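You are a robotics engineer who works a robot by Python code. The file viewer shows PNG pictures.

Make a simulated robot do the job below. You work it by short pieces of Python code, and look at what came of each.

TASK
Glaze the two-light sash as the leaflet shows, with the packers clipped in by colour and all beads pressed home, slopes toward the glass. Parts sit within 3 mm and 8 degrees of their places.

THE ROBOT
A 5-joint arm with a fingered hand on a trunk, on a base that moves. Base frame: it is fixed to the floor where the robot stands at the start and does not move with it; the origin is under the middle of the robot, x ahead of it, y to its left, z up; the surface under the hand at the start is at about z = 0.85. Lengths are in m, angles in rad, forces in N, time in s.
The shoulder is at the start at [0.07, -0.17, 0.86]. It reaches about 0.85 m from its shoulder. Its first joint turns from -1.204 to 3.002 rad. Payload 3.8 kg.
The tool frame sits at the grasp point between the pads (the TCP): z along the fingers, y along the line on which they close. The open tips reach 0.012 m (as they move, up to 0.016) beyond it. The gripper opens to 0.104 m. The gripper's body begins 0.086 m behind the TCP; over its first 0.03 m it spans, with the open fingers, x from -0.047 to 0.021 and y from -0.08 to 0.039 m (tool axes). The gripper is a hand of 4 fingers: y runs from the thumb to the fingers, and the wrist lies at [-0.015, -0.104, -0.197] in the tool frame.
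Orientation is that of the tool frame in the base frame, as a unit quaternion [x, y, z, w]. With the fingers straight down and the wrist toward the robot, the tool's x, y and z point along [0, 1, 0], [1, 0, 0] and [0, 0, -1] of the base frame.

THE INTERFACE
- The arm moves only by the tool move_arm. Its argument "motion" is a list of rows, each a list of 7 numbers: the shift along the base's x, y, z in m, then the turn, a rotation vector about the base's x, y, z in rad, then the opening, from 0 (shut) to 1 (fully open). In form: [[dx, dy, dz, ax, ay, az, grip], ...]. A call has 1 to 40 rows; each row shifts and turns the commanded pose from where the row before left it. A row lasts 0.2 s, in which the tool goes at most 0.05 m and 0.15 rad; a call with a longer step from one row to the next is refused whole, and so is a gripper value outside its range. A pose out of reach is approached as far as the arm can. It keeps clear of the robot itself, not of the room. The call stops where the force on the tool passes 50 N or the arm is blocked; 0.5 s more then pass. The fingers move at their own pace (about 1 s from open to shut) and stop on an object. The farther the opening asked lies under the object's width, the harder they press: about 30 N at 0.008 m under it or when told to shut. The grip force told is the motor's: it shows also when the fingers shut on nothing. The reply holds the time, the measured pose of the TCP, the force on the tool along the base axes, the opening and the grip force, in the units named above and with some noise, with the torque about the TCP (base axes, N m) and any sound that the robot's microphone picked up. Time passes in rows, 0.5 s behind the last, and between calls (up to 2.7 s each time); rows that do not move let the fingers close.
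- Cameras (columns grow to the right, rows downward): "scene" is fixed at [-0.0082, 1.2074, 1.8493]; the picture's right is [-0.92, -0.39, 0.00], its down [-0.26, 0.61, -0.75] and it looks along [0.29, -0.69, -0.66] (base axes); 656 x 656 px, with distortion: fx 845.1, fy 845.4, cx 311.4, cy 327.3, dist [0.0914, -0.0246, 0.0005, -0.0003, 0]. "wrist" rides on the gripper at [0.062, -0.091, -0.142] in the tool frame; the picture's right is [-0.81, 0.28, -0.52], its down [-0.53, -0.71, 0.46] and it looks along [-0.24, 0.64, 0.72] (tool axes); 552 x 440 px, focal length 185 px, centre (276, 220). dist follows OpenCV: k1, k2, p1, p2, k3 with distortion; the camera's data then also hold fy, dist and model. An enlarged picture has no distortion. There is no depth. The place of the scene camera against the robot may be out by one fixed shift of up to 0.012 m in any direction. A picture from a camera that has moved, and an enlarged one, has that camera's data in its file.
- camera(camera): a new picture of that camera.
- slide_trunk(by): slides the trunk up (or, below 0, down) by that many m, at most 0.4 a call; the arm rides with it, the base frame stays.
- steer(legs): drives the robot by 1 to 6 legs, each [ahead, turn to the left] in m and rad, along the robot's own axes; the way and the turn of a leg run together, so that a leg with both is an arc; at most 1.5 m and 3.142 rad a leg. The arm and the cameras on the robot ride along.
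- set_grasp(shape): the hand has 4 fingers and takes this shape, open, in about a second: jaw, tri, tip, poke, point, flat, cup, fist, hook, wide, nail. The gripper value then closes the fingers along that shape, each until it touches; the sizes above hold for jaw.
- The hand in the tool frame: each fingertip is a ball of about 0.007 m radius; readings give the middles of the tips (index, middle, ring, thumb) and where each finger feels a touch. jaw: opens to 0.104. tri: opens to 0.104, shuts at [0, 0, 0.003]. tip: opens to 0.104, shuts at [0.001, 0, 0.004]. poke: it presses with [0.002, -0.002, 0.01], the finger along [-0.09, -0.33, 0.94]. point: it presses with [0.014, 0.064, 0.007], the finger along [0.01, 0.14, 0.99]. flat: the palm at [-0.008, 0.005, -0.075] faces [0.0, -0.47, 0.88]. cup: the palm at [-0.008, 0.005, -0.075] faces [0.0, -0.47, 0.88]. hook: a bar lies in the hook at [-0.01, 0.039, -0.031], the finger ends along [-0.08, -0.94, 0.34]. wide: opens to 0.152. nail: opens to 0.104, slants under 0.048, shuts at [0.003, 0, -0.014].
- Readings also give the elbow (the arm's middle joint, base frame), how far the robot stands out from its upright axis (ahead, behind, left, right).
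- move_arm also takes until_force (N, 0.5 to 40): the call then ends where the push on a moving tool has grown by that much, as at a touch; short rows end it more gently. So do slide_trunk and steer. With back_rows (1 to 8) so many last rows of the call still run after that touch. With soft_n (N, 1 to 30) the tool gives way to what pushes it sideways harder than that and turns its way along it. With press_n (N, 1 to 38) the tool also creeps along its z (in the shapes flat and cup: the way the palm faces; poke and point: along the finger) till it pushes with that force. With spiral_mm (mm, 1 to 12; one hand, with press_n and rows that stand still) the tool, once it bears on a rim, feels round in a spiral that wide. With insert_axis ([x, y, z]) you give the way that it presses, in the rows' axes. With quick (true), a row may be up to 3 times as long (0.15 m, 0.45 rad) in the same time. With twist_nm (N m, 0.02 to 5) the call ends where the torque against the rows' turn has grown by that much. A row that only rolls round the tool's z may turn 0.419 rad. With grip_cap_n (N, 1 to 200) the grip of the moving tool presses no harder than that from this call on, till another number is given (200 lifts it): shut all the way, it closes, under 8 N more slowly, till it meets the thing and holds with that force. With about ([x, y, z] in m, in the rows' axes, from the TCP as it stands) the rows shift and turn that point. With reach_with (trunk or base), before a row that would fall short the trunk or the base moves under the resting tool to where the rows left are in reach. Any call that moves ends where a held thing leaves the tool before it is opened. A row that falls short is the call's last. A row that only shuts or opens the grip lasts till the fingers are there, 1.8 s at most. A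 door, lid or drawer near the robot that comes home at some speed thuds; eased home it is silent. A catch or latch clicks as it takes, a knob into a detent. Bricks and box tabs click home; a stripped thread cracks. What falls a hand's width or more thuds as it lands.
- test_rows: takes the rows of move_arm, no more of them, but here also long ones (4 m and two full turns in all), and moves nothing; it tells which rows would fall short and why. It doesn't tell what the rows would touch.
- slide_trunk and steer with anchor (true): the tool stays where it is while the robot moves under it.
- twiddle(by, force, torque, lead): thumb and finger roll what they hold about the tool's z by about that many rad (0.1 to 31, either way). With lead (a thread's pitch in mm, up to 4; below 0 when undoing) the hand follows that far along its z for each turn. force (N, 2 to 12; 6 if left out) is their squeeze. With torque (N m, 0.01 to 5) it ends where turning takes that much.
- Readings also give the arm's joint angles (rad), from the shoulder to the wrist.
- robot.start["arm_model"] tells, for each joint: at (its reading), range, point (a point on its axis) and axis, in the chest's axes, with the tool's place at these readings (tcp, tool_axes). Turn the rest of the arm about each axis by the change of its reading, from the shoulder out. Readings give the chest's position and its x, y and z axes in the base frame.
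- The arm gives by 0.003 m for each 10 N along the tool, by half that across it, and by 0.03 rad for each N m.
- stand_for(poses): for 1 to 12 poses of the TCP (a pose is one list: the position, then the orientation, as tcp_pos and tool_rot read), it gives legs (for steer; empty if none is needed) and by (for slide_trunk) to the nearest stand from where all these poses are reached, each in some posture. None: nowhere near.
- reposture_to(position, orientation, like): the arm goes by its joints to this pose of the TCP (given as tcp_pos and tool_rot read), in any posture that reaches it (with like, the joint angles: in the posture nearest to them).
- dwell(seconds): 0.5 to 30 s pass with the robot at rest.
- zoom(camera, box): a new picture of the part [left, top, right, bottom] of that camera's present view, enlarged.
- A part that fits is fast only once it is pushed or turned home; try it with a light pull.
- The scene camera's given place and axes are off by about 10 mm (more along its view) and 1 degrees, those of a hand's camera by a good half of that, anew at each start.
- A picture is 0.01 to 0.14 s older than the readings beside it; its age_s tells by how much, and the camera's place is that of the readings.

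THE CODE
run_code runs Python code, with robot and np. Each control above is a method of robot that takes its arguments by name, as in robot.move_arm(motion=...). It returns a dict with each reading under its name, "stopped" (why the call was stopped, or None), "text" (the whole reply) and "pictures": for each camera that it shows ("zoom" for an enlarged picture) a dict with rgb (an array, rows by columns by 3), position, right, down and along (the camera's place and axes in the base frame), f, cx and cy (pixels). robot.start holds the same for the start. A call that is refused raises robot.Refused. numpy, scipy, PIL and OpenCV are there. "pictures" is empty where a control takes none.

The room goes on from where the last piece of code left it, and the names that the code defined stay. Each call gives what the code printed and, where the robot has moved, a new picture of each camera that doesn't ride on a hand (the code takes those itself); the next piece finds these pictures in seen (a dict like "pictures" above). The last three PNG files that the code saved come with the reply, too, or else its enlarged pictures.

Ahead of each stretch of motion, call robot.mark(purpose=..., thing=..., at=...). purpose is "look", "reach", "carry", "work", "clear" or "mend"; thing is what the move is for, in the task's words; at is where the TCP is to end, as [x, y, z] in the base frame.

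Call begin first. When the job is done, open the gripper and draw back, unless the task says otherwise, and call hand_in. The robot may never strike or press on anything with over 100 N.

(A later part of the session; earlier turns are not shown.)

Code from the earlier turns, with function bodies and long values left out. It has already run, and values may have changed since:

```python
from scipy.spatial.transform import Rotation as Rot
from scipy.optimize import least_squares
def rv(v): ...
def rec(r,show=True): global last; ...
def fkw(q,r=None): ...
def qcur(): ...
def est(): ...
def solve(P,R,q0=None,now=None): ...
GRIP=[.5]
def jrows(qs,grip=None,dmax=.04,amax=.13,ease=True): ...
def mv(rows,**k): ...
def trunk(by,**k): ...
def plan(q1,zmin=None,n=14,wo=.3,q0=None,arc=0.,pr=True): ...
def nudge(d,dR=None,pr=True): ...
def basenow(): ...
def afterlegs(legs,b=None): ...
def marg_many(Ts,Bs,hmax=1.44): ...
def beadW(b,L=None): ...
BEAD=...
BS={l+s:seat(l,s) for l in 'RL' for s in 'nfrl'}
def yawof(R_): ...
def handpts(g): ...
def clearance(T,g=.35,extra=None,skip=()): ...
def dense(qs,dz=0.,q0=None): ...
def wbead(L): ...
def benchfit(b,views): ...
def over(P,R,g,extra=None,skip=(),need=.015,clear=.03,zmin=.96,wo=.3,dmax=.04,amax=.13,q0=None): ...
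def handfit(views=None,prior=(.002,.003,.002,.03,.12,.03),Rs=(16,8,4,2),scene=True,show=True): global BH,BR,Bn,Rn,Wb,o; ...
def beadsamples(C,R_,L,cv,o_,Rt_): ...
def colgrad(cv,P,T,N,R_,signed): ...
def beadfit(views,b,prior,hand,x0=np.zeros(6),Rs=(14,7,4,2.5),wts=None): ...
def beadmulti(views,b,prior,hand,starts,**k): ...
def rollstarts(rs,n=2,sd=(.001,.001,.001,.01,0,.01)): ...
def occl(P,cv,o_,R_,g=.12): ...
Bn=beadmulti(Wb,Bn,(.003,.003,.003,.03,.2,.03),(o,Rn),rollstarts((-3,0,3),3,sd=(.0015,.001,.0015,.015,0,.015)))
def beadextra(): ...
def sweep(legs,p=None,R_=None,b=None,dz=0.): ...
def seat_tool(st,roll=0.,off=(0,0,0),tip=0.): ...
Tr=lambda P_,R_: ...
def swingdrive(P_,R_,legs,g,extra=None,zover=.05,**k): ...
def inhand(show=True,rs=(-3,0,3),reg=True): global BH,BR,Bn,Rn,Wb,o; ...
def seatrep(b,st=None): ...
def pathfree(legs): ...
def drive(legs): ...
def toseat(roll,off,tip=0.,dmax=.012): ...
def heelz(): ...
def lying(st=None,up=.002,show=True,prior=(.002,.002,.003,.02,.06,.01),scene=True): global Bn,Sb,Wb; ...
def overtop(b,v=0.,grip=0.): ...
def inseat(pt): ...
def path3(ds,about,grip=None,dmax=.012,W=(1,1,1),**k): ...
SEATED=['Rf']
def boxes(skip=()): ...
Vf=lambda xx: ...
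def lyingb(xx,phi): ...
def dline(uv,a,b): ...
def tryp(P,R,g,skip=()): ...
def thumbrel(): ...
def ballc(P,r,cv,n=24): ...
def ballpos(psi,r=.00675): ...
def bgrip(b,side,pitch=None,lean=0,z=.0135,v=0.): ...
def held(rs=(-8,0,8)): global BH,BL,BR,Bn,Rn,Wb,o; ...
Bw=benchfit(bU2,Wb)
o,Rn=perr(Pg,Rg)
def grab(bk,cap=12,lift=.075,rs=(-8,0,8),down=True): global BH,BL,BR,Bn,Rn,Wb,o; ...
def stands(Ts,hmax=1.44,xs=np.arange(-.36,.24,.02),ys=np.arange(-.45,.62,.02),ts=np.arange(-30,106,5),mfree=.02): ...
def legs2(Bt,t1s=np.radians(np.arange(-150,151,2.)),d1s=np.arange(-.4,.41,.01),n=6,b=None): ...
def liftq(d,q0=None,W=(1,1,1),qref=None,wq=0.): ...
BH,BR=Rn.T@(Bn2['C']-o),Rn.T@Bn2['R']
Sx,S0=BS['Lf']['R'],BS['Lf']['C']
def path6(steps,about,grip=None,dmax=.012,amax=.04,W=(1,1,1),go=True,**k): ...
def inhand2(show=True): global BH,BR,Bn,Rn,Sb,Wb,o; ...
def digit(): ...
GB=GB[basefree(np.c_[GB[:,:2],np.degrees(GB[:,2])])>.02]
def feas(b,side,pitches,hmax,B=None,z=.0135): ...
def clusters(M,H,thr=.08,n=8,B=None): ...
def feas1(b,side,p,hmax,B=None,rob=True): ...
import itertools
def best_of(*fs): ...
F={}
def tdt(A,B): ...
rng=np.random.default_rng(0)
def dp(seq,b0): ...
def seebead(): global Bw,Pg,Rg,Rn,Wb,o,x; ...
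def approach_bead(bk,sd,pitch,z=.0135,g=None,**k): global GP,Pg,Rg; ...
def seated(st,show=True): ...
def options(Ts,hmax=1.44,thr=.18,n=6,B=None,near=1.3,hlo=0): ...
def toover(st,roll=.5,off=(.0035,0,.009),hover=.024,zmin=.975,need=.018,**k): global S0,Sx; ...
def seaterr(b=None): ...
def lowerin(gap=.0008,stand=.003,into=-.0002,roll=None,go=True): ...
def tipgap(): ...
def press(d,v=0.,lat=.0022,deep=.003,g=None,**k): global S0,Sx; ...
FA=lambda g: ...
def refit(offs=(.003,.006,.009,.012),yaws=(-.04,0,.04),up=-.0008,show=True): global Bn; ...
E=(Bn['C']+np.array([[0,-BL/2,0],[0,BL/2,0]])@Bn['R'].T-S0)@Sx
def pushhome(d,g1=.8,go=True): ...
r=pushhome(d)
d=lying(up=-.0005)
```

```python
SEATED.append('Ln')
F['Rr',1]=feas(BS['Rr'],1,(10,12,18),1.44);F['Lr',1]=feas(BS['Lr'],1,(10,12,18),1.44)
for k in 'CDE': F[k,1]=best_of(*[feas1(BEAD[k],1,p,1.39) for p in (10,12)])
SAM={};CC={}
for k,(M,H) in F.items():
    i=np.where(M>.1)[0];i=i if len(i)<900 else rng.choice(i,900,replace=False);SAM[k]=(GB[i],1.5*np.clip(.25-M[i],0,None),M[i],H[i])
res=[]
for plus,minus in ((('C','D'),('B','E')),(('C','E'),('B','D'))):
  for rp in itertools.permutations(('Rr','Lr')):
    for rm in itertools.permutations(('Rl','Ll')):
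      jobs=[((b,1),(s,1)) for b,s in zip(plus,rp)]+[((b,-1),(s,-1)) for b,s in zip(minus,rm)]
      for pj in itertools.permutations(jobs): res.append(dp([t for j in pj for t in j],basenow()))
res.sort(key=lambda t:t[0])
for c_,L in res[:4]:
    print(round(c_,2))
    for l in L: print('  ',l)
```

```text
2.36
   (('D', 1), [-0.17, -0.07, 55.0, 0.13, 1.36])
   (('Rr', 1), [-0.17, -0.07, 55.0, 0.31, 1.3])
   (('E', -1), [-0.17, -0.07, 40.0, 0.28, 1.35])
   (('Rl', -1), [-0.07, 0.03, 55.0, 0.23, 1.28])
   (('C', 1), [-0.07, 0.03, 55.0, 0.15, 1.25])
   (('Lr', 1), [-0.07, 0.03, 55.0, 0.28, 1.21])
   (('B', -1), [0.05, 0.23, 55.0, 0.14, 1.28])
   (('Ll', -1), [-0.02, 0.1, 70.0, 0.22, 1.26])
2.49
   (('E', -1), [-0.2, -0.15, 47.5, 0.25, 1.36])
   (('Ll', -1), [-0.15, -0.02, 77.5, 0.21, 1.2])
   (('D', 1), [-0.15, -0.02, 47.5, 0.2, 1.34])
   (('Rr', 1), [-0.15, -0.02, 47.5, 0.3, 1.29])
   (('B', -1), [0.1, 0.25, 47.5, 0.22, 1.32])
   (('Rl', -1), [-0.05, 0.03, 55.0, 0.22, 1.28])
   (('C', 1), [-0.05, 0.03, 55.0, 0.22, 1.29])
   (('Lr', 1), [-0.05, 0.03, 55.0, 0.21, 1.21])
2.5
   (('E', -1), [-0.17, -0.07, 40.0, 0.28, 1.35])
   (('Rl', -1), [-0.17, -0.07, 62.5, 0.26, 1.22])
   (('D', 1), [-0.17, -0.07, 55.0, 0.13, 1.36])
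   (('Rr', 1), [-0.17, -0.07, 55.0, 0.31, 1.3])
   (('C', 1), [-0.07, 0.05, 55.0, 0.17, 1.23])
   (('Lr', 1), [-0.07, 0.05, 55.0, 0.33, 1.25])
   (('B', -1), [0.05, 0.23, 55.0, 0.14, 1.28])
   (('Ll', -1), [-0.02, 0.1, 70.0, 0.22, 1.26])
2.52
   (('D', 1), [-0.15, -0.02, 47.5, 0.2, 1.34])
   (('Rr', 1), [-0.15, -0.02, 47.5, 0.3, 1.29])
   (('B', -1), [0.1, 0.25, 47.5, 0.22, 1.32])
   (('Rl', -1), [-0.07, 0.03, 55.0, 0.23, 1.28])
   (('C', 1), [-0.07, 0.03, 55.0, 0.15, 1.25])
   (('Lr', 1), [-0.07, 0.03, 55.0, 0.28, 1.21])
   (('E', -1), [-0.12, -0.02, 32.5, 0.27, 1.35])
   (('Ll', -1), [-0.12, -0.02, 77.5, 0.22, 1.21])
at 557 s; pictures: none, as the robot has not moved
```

```python
SEATK,SIDE='Rr',1
up8=lambda k:{'C':BS[k]['C']+[0,0,.009],'R':BS[k]['R'],'L':BS[k]['L']}
Ts=[bgrip(BEAD['D'],1,p,z=.015) for p in (10,12)]+[bgrip(up8('Rr'),1,p,z=.015) for p in (10,13,16)]
Bs,m_,h_,q_=stands(Ts,hmax=1.44,xs=np.arange(-.26,-.04,.015),ys=np.arange(-.3,.14,.02),ts=np.arange(25,75,2.5))
c_=tdt(np.array([basenow()]),Bs)[0]+3*np.clip(.25-m_.min(1),0,None)
for i in np.argsort(c_)[:8]: print(np.round(Bs[i]*[1,1,57.3],3),np.round(m_[i],2),np.round(h_[i],2),np.round(np.degrees(q_[i,0])),np.round(np.degrees(q_[i,3])),round(c_[i],2))
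print(np.round(np.degrees(qcur())),last['chest position'])
```

```text
[-0.2   -0.2   65.005] [0.28 0.32 0.4  0.44 0.47] [1.34 1.32 1.28 1.28 1.27] [ 24.  49.  30. -83. 108.] [-41.  96.  86.  23.  79.] 0.4
[-0.2   -0.3   72.505] [0.26 0.24 0.43 0.46 0.45] [1.31 1.29 1.25 1.25 1.24] [ 28.  51.  29. -90. 110.] [-39.  99.  84.  20.  88.] 0.4
[-0.2   -0.2   62.505] [0.28 0.26 0.43 0.46 0.46] [1.31 1.29 1.25 1.25 1.25] [ 23.  50.  40. -90. 107.] [-39. 100.  89.  23.  82.] 0.4
[-0.2   -0.22  65.005] [0.3  0.28 0.42 0.46 0.47] [1.32 1.3  1.26 1.25 1.25] [ 24.  50.  36. -88. 108.] [-40.  99.  88.  22.  82.] 0.41
[-0.2   -0.18  62.505] [0.34 0.32 0.4  0.44 0.47] [1.33 1.32 1.27 1.27 1.27] [ 23.  49.  34. -85. 107.] [-41.  97.  87.  24.  79.] 0.41
[-0.2   -0.16  62.505] [0.26 0.35 0.38 0.42 0.45] [1.35 1.33 1.29 1.29 1.29] [ 23.  50.  29. -80. 107.] [-42.  94.  86.  25.  75.] 0.43
[-0.2   -0.28  70.005] [0.26 0.24 0.43 0.46 0.45] [1.31 1.29 1.24 1.24 1.24] [ 27.  50.  33. -91. 110.] [-39. 101.  86.  20.  87.] 0.43
[-0.215 -0.2   65.005] [0.28 0.26 0.41 0.45 0.48] [1.31 1.29 1.26 1.26 1.26] [ 26.  52.  31. -86. 105.] [-40.  97.  83.  26.  80.] 0.44
[ 10.  47.  79. -96.  93.] [-0.2076, -0.25, 1.3241]
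at 557 s; pictures: none, as the robot has not moved
```

```python
opts=[(d_,np.radians(t)) for d_ in (0,.02,.04) for t in np.arange(-43,-35,1.)]
Bo=np.array([afterlegs([o_]) for o_ in opts]);m,h,q=marg_many(Ts,Bo,hmax=1.44)
for i in np.argsort(-m.min(1))[:6]: print(opts[i][0],round(np.degrees(opts[i][1])),np.round(Bo[i],3),np.round(m[i],2),np.round(h[i],2),np.round(np.degrees(q[i,0])))
def easeoff():
    robot.mark(purpose='clear',thing=('short' if BL<.2 else 'long')+' bead',at=[float(t) for t in est()[0]+Sx@[.008,0,.06]])
    r=path6([(Sx@np.array([.005,0,.004]),None),(Sx@np.array([.008,0,.012]),None)],digit(),dmax=.008);print(r['stopped'],r.get('heard'))
easeoff();seated('Ln')
```

```text
0.04 -42 [-0.205 -0.211  1.138] [0.3  0.29 0.41 0.45 0.49] [1.32 1.31 1.26 1.26 1.26] [ 25.  50.  33. -86. 107.]
0.02 -40 [-0.207 -0.23   1.173] [0.28 0.28 0.42 0.45 0.48] [1.32 1.3  1.26 1.26 1.26] [ 26.  51.  30. -86. 108.]
0.04 -41 [-0.205 -0.211  1.156] [0.26 0.31 0.41 0.44 0.48] [1.33 1.32 1.27 1.27 1.27] [ 25.  50.  29. -84. 108.]
0.04 -43 [-0.205 -0.211  1.121] [0.27 0.26 0.42 0.46 0.47] [1.31 1.29 1.25 1.25 1.25] [ 24.  50.  36. -89. 107.]
0.02 -41 [-0.206 -0.23   1.156] [0.27 0.25 0.42 0.46 0.47] [1.31 1.29 1.25 1.25 1.25] [ 26.  51.  34. -89. 107.]
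0 -39 [-0.208 -0.25   1.19 ] [0.27 0.25 0.43 0.46 0.47] [1.31 1.29 1.25 1.25 1.25] [ 27.  51.  32. -89. 108.]
turn given up (tip, roll, yaw) [-0.3 -1.  -0.4]
t 557.9 tcp [0.2718, 0.3132, 0.9248] F [-0.3, 0.3, -0.1] w 0.0816 ff 0.1 chest 1.3240 {'stops so far': 1}
None None
score 73 of 143 (next []) moved mm [ 0.4 -0.1  0.1] deg (tip, roll, yaw) [-0.1  0.8 -0. ] sd [0.24 0.68 0.7  0.23 0.25 0.09]
bead at: off wall 0.2, along -0.2, up 0.2 mm; tip, roll, yaw [-0.1  0.8 -0. ] heel ends (off wall, up) [[0.1, 0.4], [0.2, -0.0]]
at 558 s; pictures: scene, a.png
```

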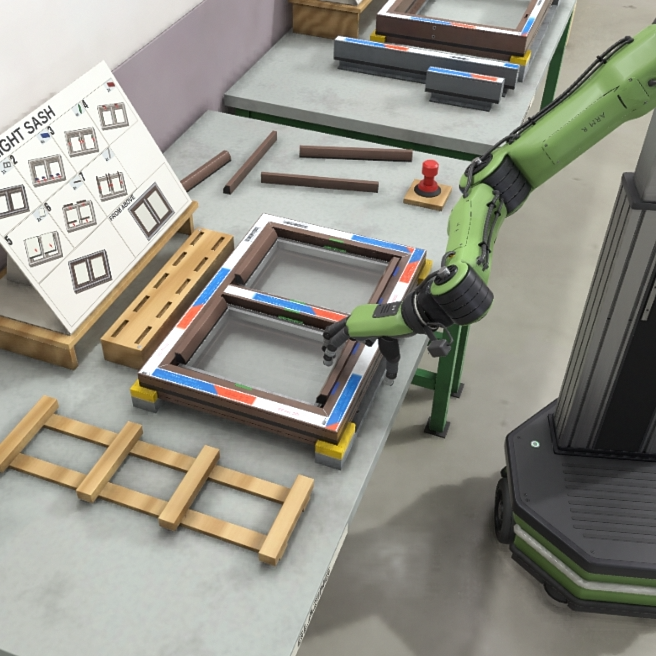

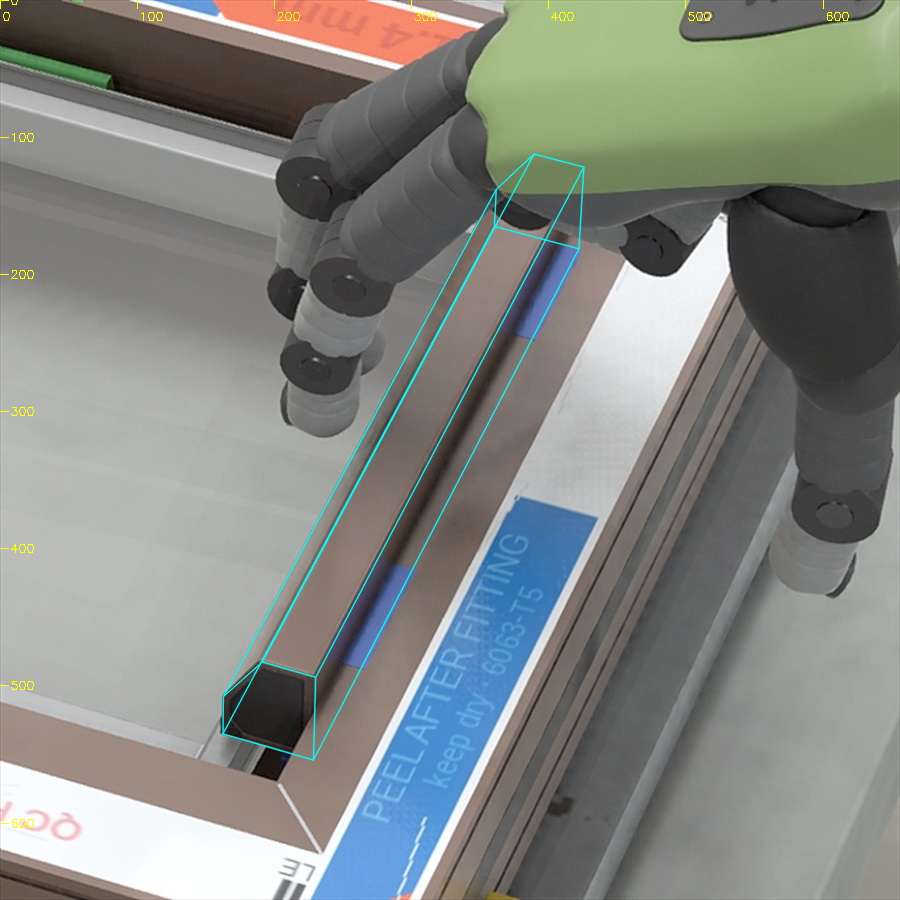

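```python
legs=[(0.,np.radians(-38.5))];cl=clearance(sweep(legs,dz=.048),.8);print(cl);assert min(cl.values())>.02
Pg,Rg=bgrip(BEAD['D'],1,11,z=.015);robot.mark(purpose='reach',thing='long bead',at=[float(v) for v in Pg])
trunk(.048);drive(legs)
approach_bead('D',1,11,z=.015,g=.26,zmin=.97,need=.02)
```

```text
{'seatedLn': 0.027, 'sash': 0.036, 'seatedRn': 0.044}
t 559.1 tcp [0.2704, 0.3146, 0.9717] F [-0.3, 0.3, 0.9] w 0.0836 ff 0.1 chest 1.3677 {'stops so far': 1}
t 561.5 tcp [0.5175, -0.1032, 0.9736] F [-0.2, 0.7, 0.1] w 0.0836 ff 0.0 chest 1.3678 {'stops so far': 1}
base [-0.2069 -0.2492 68.8138]
up 0.000 {'sash': 0.051, 'beadD': 0.056, 'bench': 0.065} max tilt 12
t 563.6 tcp [0.5698, -0.2672, 0.9369] F [0.4, -0.9, 0.4] w 0.0284 ff 0.0 chest 1.3699 {'stops so far': 1}
t 564.7 tcp [0.5718, -0.2654, 0.9003] F [0.0, 0.4, 0.6] w 0.0251 ff 0.1 chest 1.3326 {'stops so far': 1}
inliers [35, 28] of [35, 28] sd [0.08 0.06 0.11 0.45]
bead seen off by [-3.6  1.   0.8 -2.5]
err mm [ 3.6815 -1.7114 30.866 ] deg [ 0.046  -0.2586 -0.1263]
in bead axes [ 2.5  3.2 30.9]
at 565 s; pictures: scene, b.png, c.png
```

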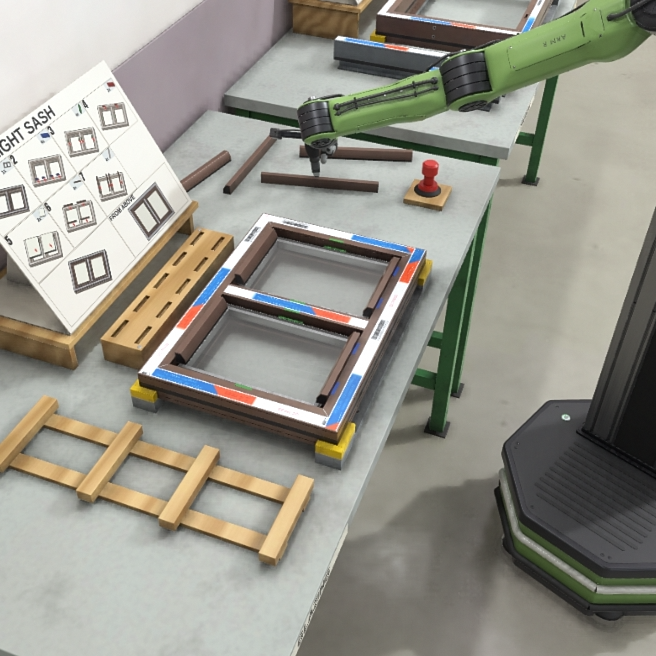

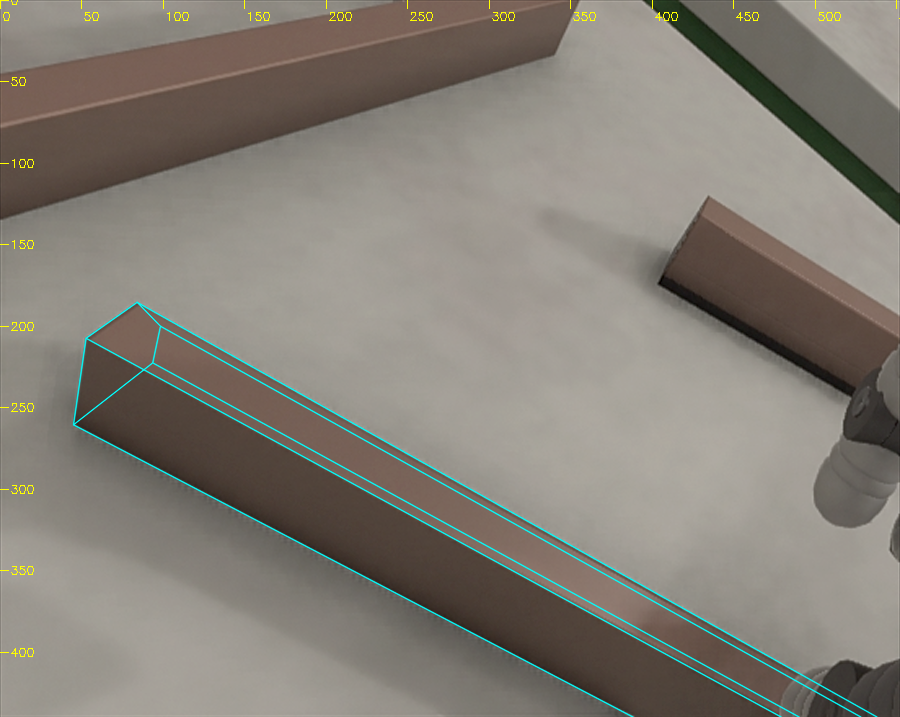

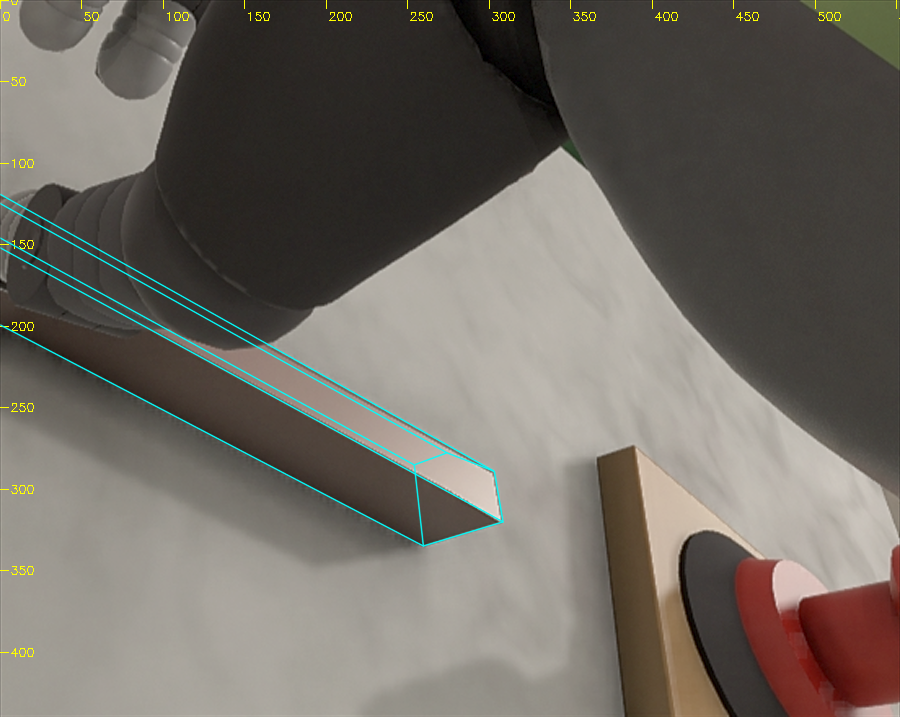

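```python
nudge((Pg-o)[:2]);seebead()
e=Bw['R'].T@(o-Pg)
if abs(e[0])<.002 and abs(e[1])<.003: grab('D',lift=.11)
```

```text
t 565.5 tcp [0.5666, -0.2643, 0.8911] F [0.2, 0.4, 0.0] w 0.0251 ff 0.0 chest 1.3325 {'stops so far': 1}
inliers [39, 30] of [39, 31] sd [0.08 0.06 0.1  0.47]
bead seen off by [-3.2 -0.9  1.4  0.1]
err mm [ 0.0275  0.7713 22.8413] deg [ 0.0733 -0.1034 -0.1877]
in bead axes [-0.7  0.2 22.8]
t 566.5 tcp [0.5668, -0.2624, 0.8681] F [-0.4, -0.1, -0.5] w 0.0251 ff 0.0 chest 1.3081 {'stops so far': 1}
height error mm -0.2 None
t 568.0 tcp [0.5669, -0.2627, 0.8678] F [-0.3, 0.2, 0.3] w 0.0084 ff 11.9 chest 1.3081 {'mean force': [-0.26, -0.26, 0.52], 'touch': [[0.0088, 0.0068, 0.0059], [-0.0077, 0.0061, 0.0064], None, [-0.0003, -0.0085, 0.0038]], 'stops so far': 1}
[[0.0094, 0.0113, 0.004], [-0.0079, 0.011, 0.004], [-0.0246, -0.0072, -0.0602], [0.0005, -0.0129, 0.0041]]
BH at the pinch [-0.5 -9.5 16.5]
t 569.8 tcp [0.5668, -0.2652, 0.9781] F [0.4, -0.1, -0.5] w 0.0073 ff 12.2 chest 1.4161 {'touch': [[0.0078, 0.0061, 0.0058], [-0.0081, 0.0064, 0.0043], None, [-0.0001, -0.0078, 0.004]], 'stops so far': 1}
[[0.0081, 0.011, 0.0047], [-0.0079, 0.011, 0.004], [-0.0245, -0.0044, -0.0664], [0.0005, -0.0129, 0.0041]]
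score 84 of 91 (next [83, 83, 83, 83]) moved mm [-0.7  0.6 -0.9] deg (tip, roll, yaw) [-2.6  3.   0.1] sd [0.24 0.49 0.3  0.25 0.35 0.24]
BH [ -0.6 -10.9  16.7] BR [-2.7 14.1  0.7] tips in bead frame [[18.4, 7.7, 17.4], [18.1, -8.3, 17.3], [-5.0, 0.5, 11.8]]
at 570 s; pictures: scene, b.png, c.png
```

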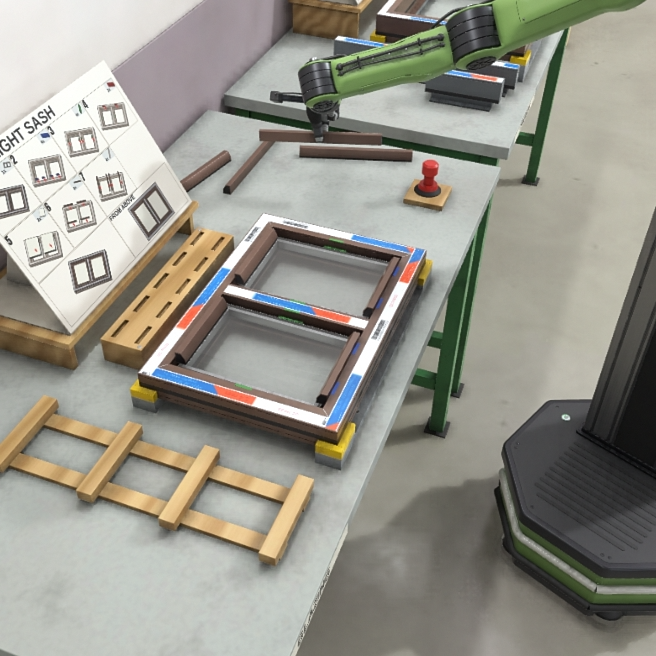

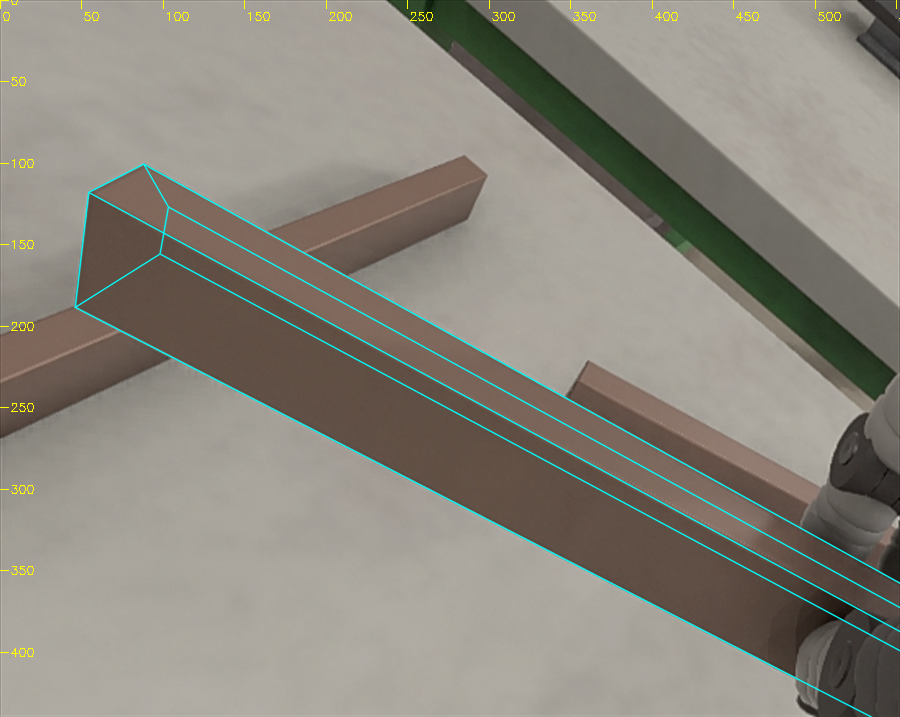

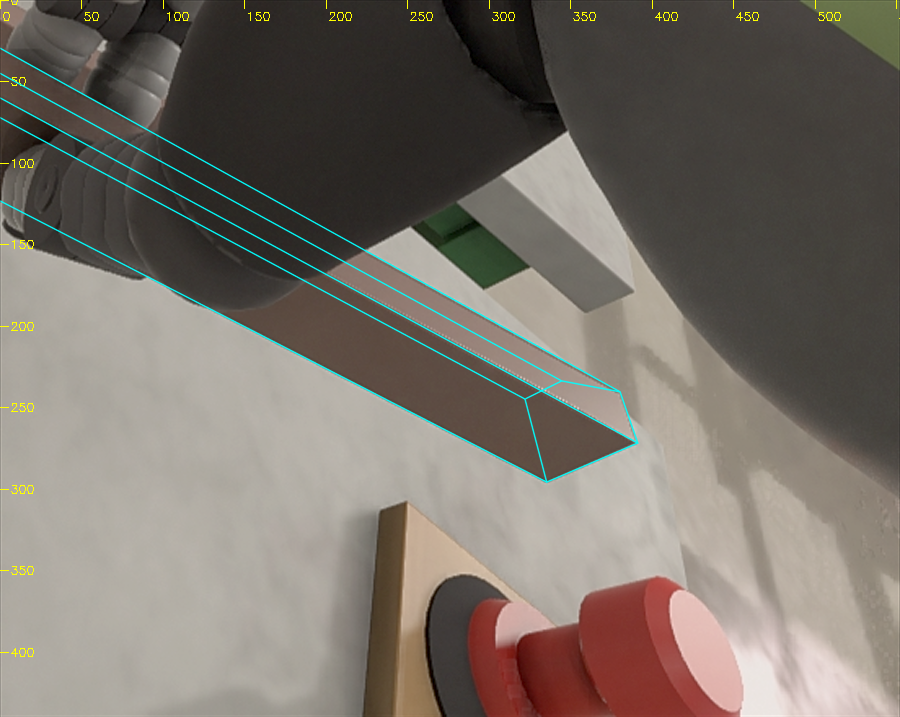

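```python
Sx,S0=BS['Rr']['R'],BS['Rr']['C']
P_,R_=seat_tool('Rr',-.5,(-.003,0,.016));q,dh=solve(P_,R_);print(np.round(np.degrees(q)),dh,np.round(np.degrees(qcur())))
for zmin,wo in ((.99,.3),(1.0,.6),(1.0,1.)):
    qs=plan(q,zmin=zmin,wo=wo);T=dense(qs);print(clearance(T,.12,beadextra()))
print(np.round([np.r_[t[0],yawof(t[1])] for t in T][::4],3))
```

```text
[-39.  96.  82.  27.  85.] -0.15532075831829775 [ 25.  52.  33. -90. 109.]
plan: turn-off 8.3 deg, max tilt 19.6, zmin 0.990, step max 0.21 mean 0.18, side 0.051
{'seatedRf': 0.045, 'sash': 0.048, 'seatedRn': 0.08}
plan: turn-off 8.3 deg, max tilt 19.9, zmin 0.996, step max 0.22 mean 0.18, side 0.051
{'seatedRf': 0.052, 'sash': 0.059, 'seatedRn': 0.08}
plan: turn-off 8.6 deg, max tilt 20.6, zmin 0.996, step max 0.20 mean 0.17, side 0.073
{'seatedRf': 0.052, 'sash': 0.06, 'ledge': 0.08}
[[  0.568  -0.264   0.978 -76.424]
 [  0.594  -0.231   0.997 -60.867]
 [  0.599  -0.193   1.    -44.81 ]
 [  0.592  -0.156   1.    -28.712]
 [  0.579  -0.126   1.    -12.618]
 [  0.558  -0.101   1.      3.622]
 [  0.53   -0.079   1.     19.884]
 [  0.501  -0.064   1.     35.679]
 [  0.475  -0.049   1.008  51.154]
 [  0.454  -0.028   1.032  66.823]
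 [  0.438  -0.003   1.073  82.71 ]]
at 570 s; pictures: none, as the robot has not moved
```

```python
toover('Rr',roll=-.5,off=(-.003,0,.016),hover=.031,zmin=.99,need=.025)
d=inhand2();print(tipgap(),last['fingertips'])
```

```text
up 0.000 {'seatedRf': 0.045, 'sash': 0.048, 'seatedRn': 0.08} max tilt 20
t 576.1 tcp [0.4269, 0.0078, 1.0975] F [-0.9, -0.2, -0.6] w 0.0073 ff 12.0 chest 1.4176 {'touch': [[0.0097, 0.0048, 0.006], [-0.0084, 0.0067, 0.0048], None, [0.0015, -0.0078, 0.0038]], 'stops so far': 1}
t 578.3 tcp [0.4266, 0.0084, 0.9542] F [0.0, -0.7, -0.7] w 0.0072 ff 12.0 chest 1.2752 {'touch': [[0.0094, 0.0062, 0.0063], [-0.0091, 0.0066, 0.0049], None, [0.0011, -0.0083, 0.0034]], 'stops so far': 1}
reg pts 24 lines 148 rms 0.16 off mm [-1.0903 -1.0713 -0.4413] mrad [ 0.8123  1.6376 -0.466 ]
score 171 of 224 (next [170, 170, 170, 170]) moved mm [ 0.5  0.  -0.3] deg (tip, roll, yaw) [ 1.  -0.1 -0.4] sd [0.05 0.12 0.05 0.04 0.31 0.04]
bead at: off wall -1.8, along 0.1, up 29.5 mm; tip, roll, yaw [ 0.8 -0.7 -0.3] heel ends (off wall, up) [[-2.4, 27.8], [-1.2, 31.2]]
0.02130516609348032 [[0.0089, 0.0114, 0.0048], [-0.0092, 0.0112, 0.0042], [-0.0245, -0.0044, -0.0664], [0.0006, -0.013, 0.0026]]
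at 578 s; pictures: scene, b.png, c.png, a.png
```

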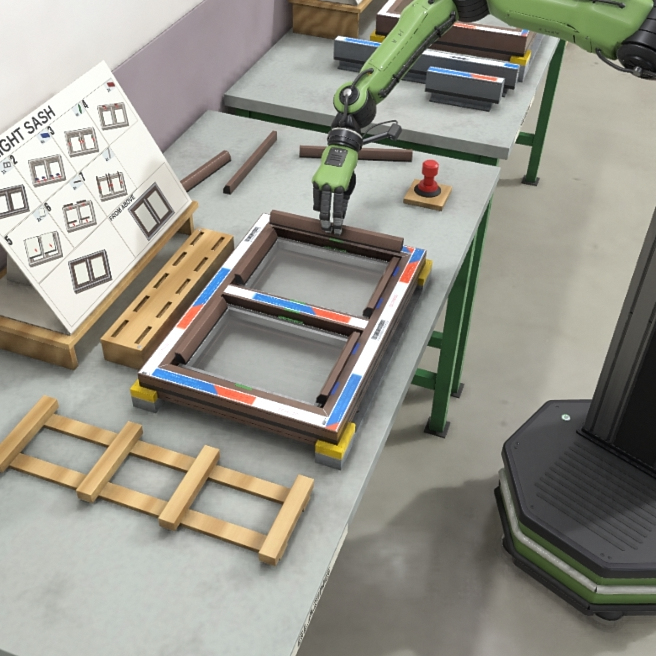

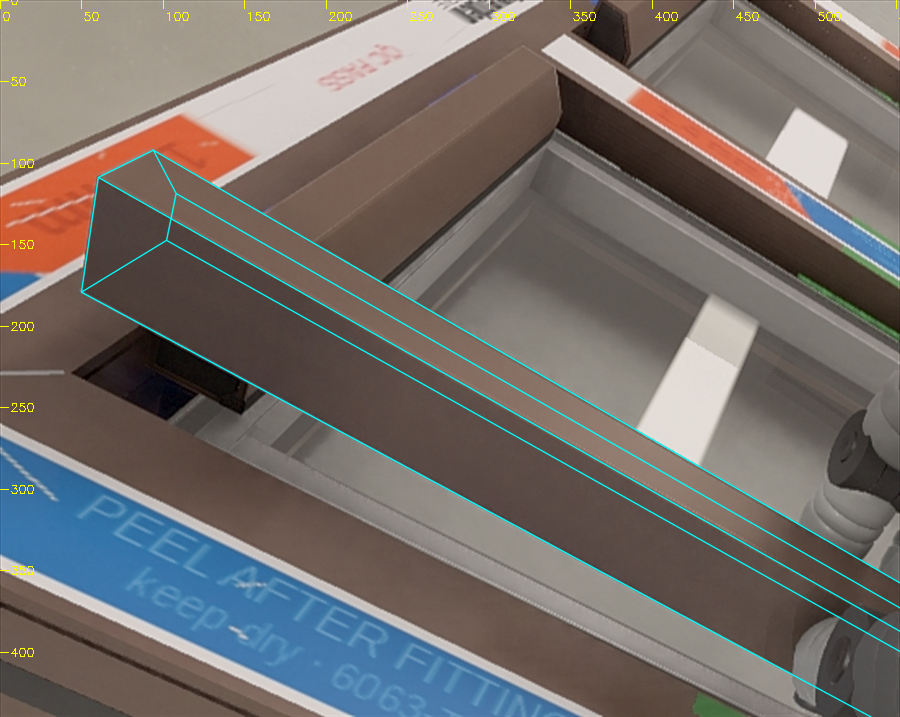

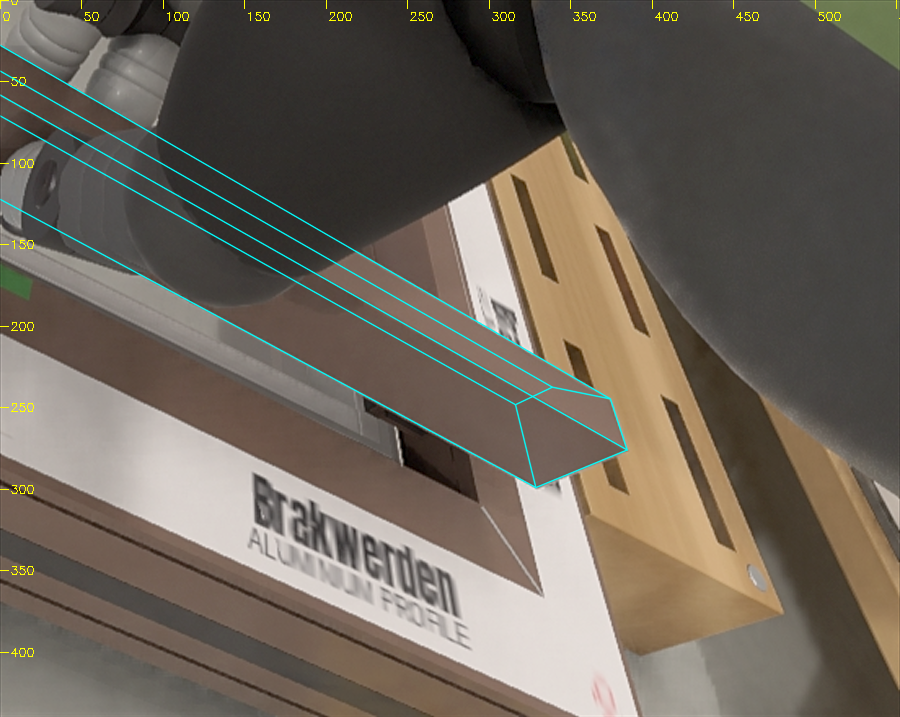

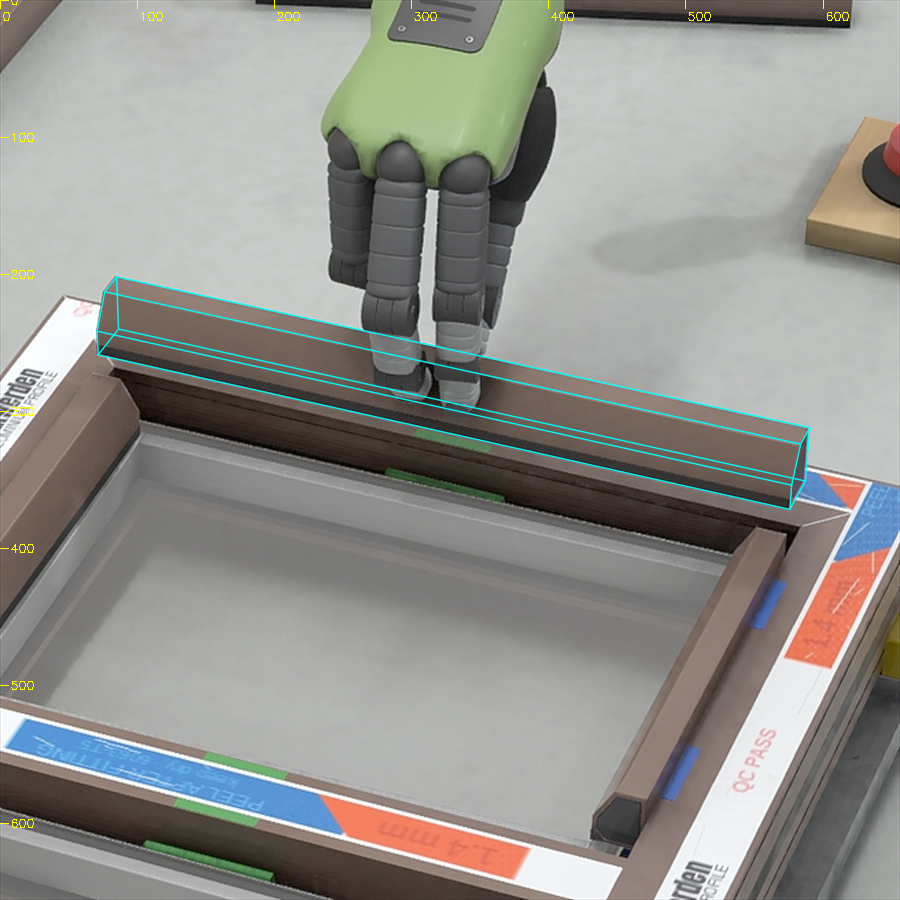

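```python
def longsteps(tip=1.8,gap=.0012):
    d,a=seaterr();zf=d[2]-tipgap()+gap;sg=np.sign(tip)
    W_=[([-.0025,.0015*sg,.0172],0),([.0012,.0018*sg,.0165],0),([.0009,.0018*sg,zf+.0004],tip),([.0008,-.0010*sg,zf+.0004],tip),([.0007,-.0006*sg,zf],0)]
    return [(Sx@(np.array(w)-d),rv(Sx@[np.radians(t)-a[0],0,-a[2]])) for w,t in W_]
st=longsteps()
for i in range(1,6): path6(st[:i],BH,W=(3,.3,3),go=False)
for k in ('Rn','Rf'): print(k,np.round((beadW(BS[k])-S0)@Sx*1e3,1)[[0,5]].tolist())
```

```text
turn given up (tip, roll, yaw) [ -0.4 -10.6  -0.4]
turn given up (tip, roll, yaw) [ -0.5 -14.8  -0.5]
turn given up (tip, roll, yaw) [ -1.  -24.   -1.3]
turn given up (tip, roll, yaw) [ -1.1 -25.7  -1.5]
turn given up (tip, roll, yaw) [ -0.7 -21.2  -0.9]
Rn [[18.8, 129.2, 0.0], [170.4, 129.2, 0.0]]
Rf [[170.4, -129.3, 0.0], [18.9, -129.2, 0.0]]
at 578 s; pictures: none, as the robot has not moved
```

```python
def flatq(steps,about):
    """steps: (level shift in the seat's axes, turn as tip, roll, yaw in degrees); the height gives way"""
    q0=qcur();p0,R0=fkw(q0);a=np.array(about);qs=[];dz=[];qq=q0
    for d,t in steps:
        Pt=p0+R0@a+Sx@[d[0],d[1],0];Rg_=rv(Sx@np.radians(t))@R0
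        def f(q):
            p,r=fkw(q);return np.r_[(p+r@a-Pt)[:2],.2*Rot.from_matrix(r@Rg_.T).as_rotvec()]
        qq=least_squares(f,qq,xtol=1e-12,ftol=1e-12,gtol=1e-14).x;qs.append(qq);p,r=fkw(qq);dz.append((p+r@a-Pt)[2])
    return qs,np.array(dz)
print(np.round(flatq([((.001,0),(0,0,0)),((0,.001),(0,0,0)),((0,0),(1,0,0)),((0,0),(0,1,0)),((0,0),(0,0,1))],BH)[1]*1e3,2))
```

```text
[ 1.14 -0.9   3.3   0.12  2.68]
at 578 s; pictures: none, as the robot has not moved
```

```python
def flatmove(steps,about=None,dmax=.003,amax=.01,grip=None,**k):
    qs,dz=flatq(steps,BH if about is None else about);print('height gives mm',np.round(dz*1e3,1));rows,path=jrows(qs,dmax=dmax,amax=amax,grip=grip);return mv(rows,**k)
def ends(b=None):
    b=b or Bn;return (b['C']+np.array([[0,-b['L']/2,0],[0,b['L']/2,0]])@b['R'].T-S0)@Sx
d,a=seaterr();r=trunk(.0155-d[2]+.0005);d=inhand2(show=False);d,a=seaterr()
stp=[((.0013-d[0],.0016-d[1]),(0,0,-np.degrees(a[2])))];print(flatq(stp,BH)[1],np.round(ends()*1e3,1))
if ends()[:,2].min()>.0128 and ends()[:,2].max()+flatq(stp,BH)[1][0]<.0215:
    r=flatmove(stp);d=inhand2()
```

```text
t 579.2 tcp [0.4269, 0.0069, 0.9415] F [0.3, 0.1, -2.2] w 0.0072 ff 11.8 chest 1.2620 {'touch': [[0.0083, 0.006, 0.006], [-0.0085, 0.0054, 0.0053], None, [0.001, -0.0088, 0.0037]], 'stops so far': 1}
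reg pts 22 lines 154 rms 0.23 off mm [-1.5403 -1.5931 -0.1247] mrad [3.0913 1.9481 0.8732]
score 173 of 224 (next [172, 172, 172, 172]) moved mm [-0.2 -0.1  0.1] deg (tip, roll, yaw) [0.  0.3 0. ] sd [0.06 0.1  0.06 0.04 0.32 0.04]
bead at: off wall -2.8, along 0.0, up 15.5 mm; tip, roll, yaw [ 0.8 -0.5 -0.3] heel ends (off wall, up) [[-3.4, 13.8], [-2.2, 17.3]]
[0.004] [[  -3.4 -128.5   13.8]
 [  -2.2  128.6   17.3]]
height gives mm [4.]
t 580.1 tcp [0.4257, 0.0112, 0.9439] F [-0.5, -2.4, -0.6] w 0.0067 ff 12.1 chest 1.2599 {'touch': [[0.009, 0.006, 0.0065], [-0.0095, 0.006, 0.0045], None, [0.0011, -0.0086, 0.0049]], 'stops so far': 1}
reg pts 24 lines 154 rms 0.21 off mm [-0.1235 -1.1266 -0.9586] mrad [0.5505 0.5321 0.2478]
score 174 of 224 (next [173, 173, 173, 173]) moved mm [-0.1  0.1 -0.3] deg (tip, roll, yaw) [-0.1  0.7 -0.3] sd [0.05 0.09 0.06 0.04 0.3  0.04]
bead at: off wall 1.0, along 1.4, up 18.7 mm; tip, roll, yaw [0.8 0.3 0. ] heel ends (off wall, up) [[1.0, 16.9], [1.0, 20.6]]
at 580 s; pictures: scene, b.png, c.png, a.png
```

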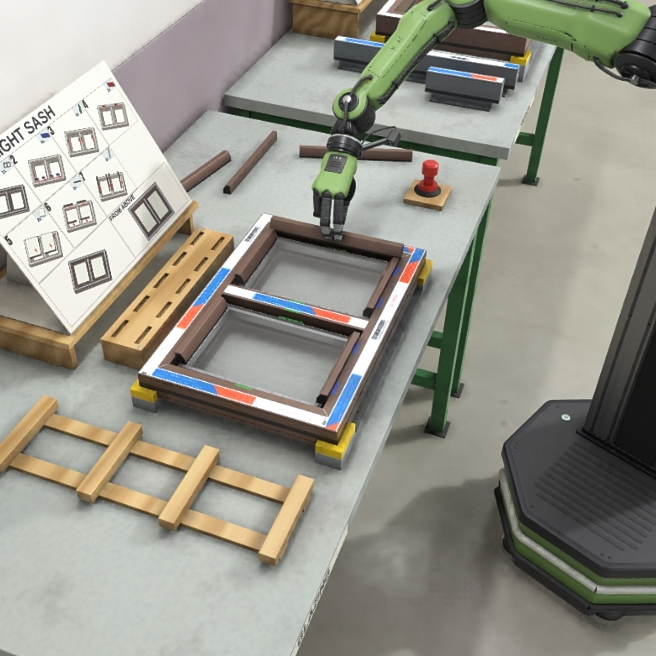

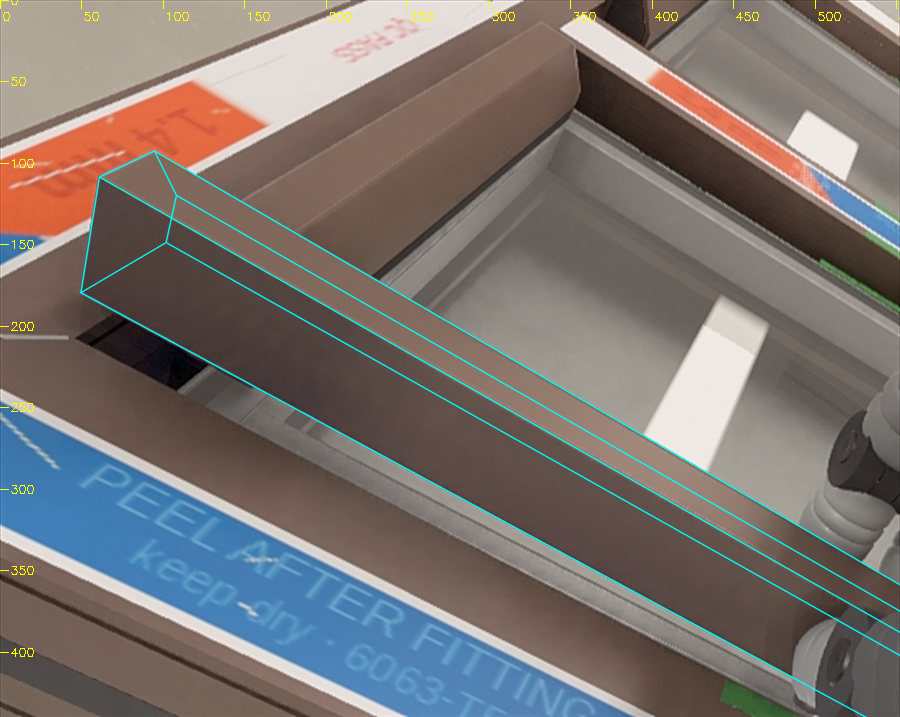

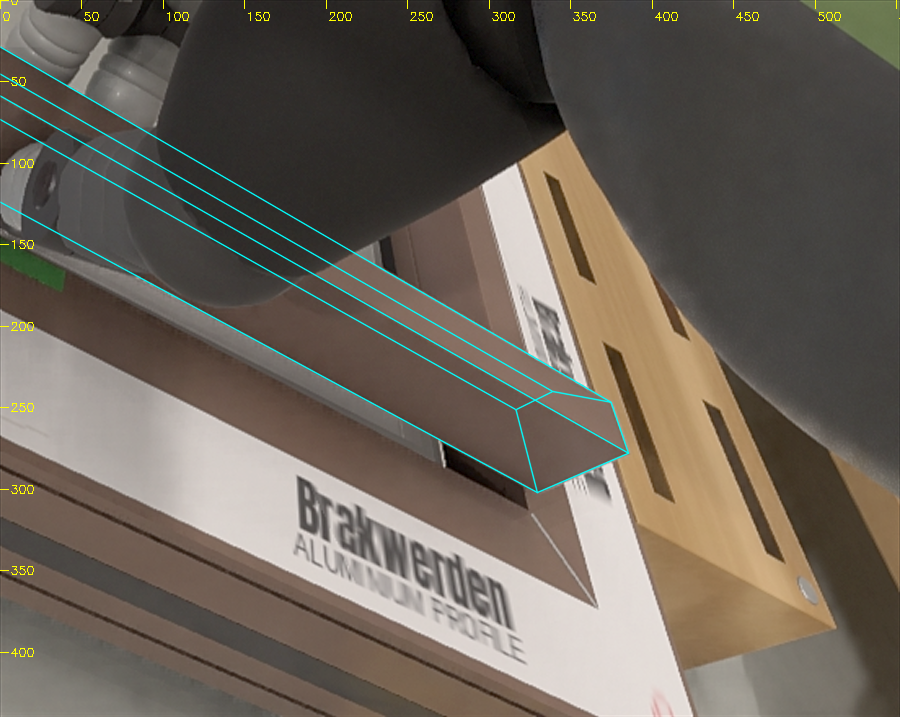

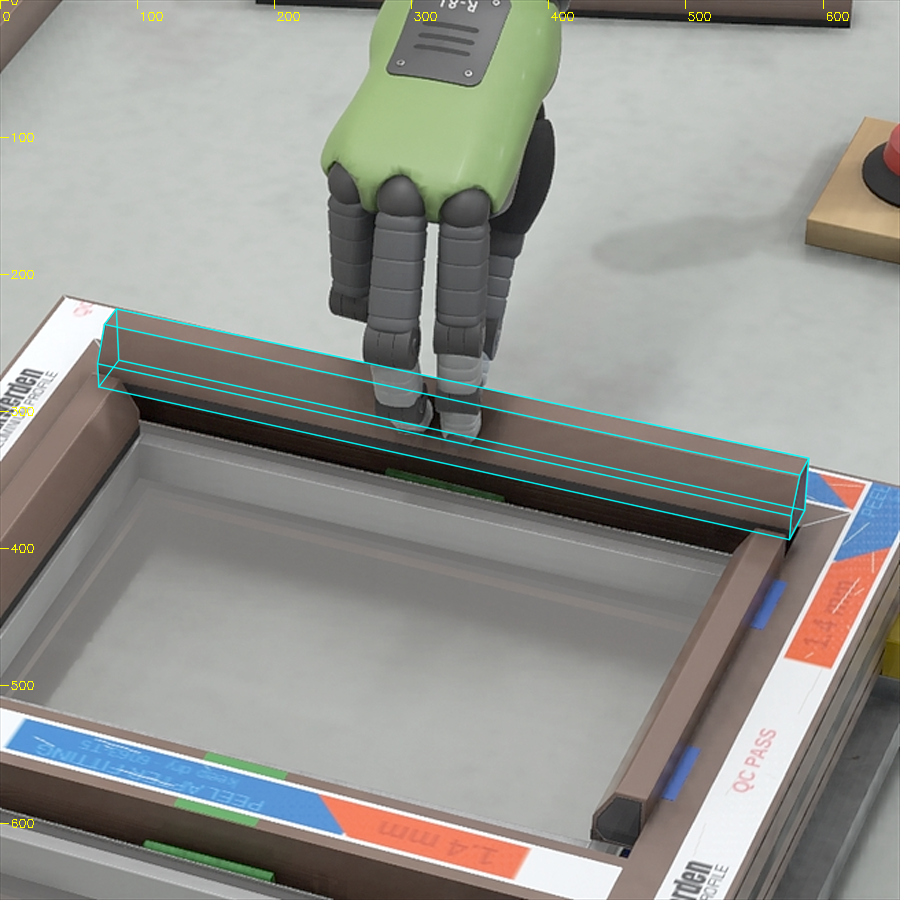

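```python
g_=tipgap();print(g_);r=trunk(-(g_-.001),until_force=4);print(r['stopped'],r.get('heard'));d=inhand2();print(tipgap())
```

```text
0.010635083774441001
t 581.2 tcp [0.4259, 0.0129, 0.9356] F [-0.7, -2.9, 0.9] w 0.0063 ff 11.5 chest 1.2516 {'touch': [[0.009, 0.0063, 0.0058], [-0.01, 0.0066, 0.0054], None, [-0.0005, -0.0097, 0.0044]], 'stops so far': 1}
None None
reg pts 22 lines 151 rms 0.22 off mm [-1.3041 -1.2777  0.0976] mrad [1.8495 1.417  0.592 ]
score 162 of 226 (next [161, 161, 161, 161]) moved mm [-0.5 -0.4 -0. ] deg (tip, roll, yaw) [ 0.3 -0.6  0.2] sd [0.06 0.1  0.06 0.04 0.31 0.04]
bead at: off wall 1.0, along 1.2, up 10.0 mm; tip, roll, yaw [ 1.1 -0.4  0.1] heel ends (off wall, up) [[1.2, 7.6], [0.8, 12.5]]
0.0012015569701437911
at 581 s; pictures: scene, b.png, c.png, a.png
```

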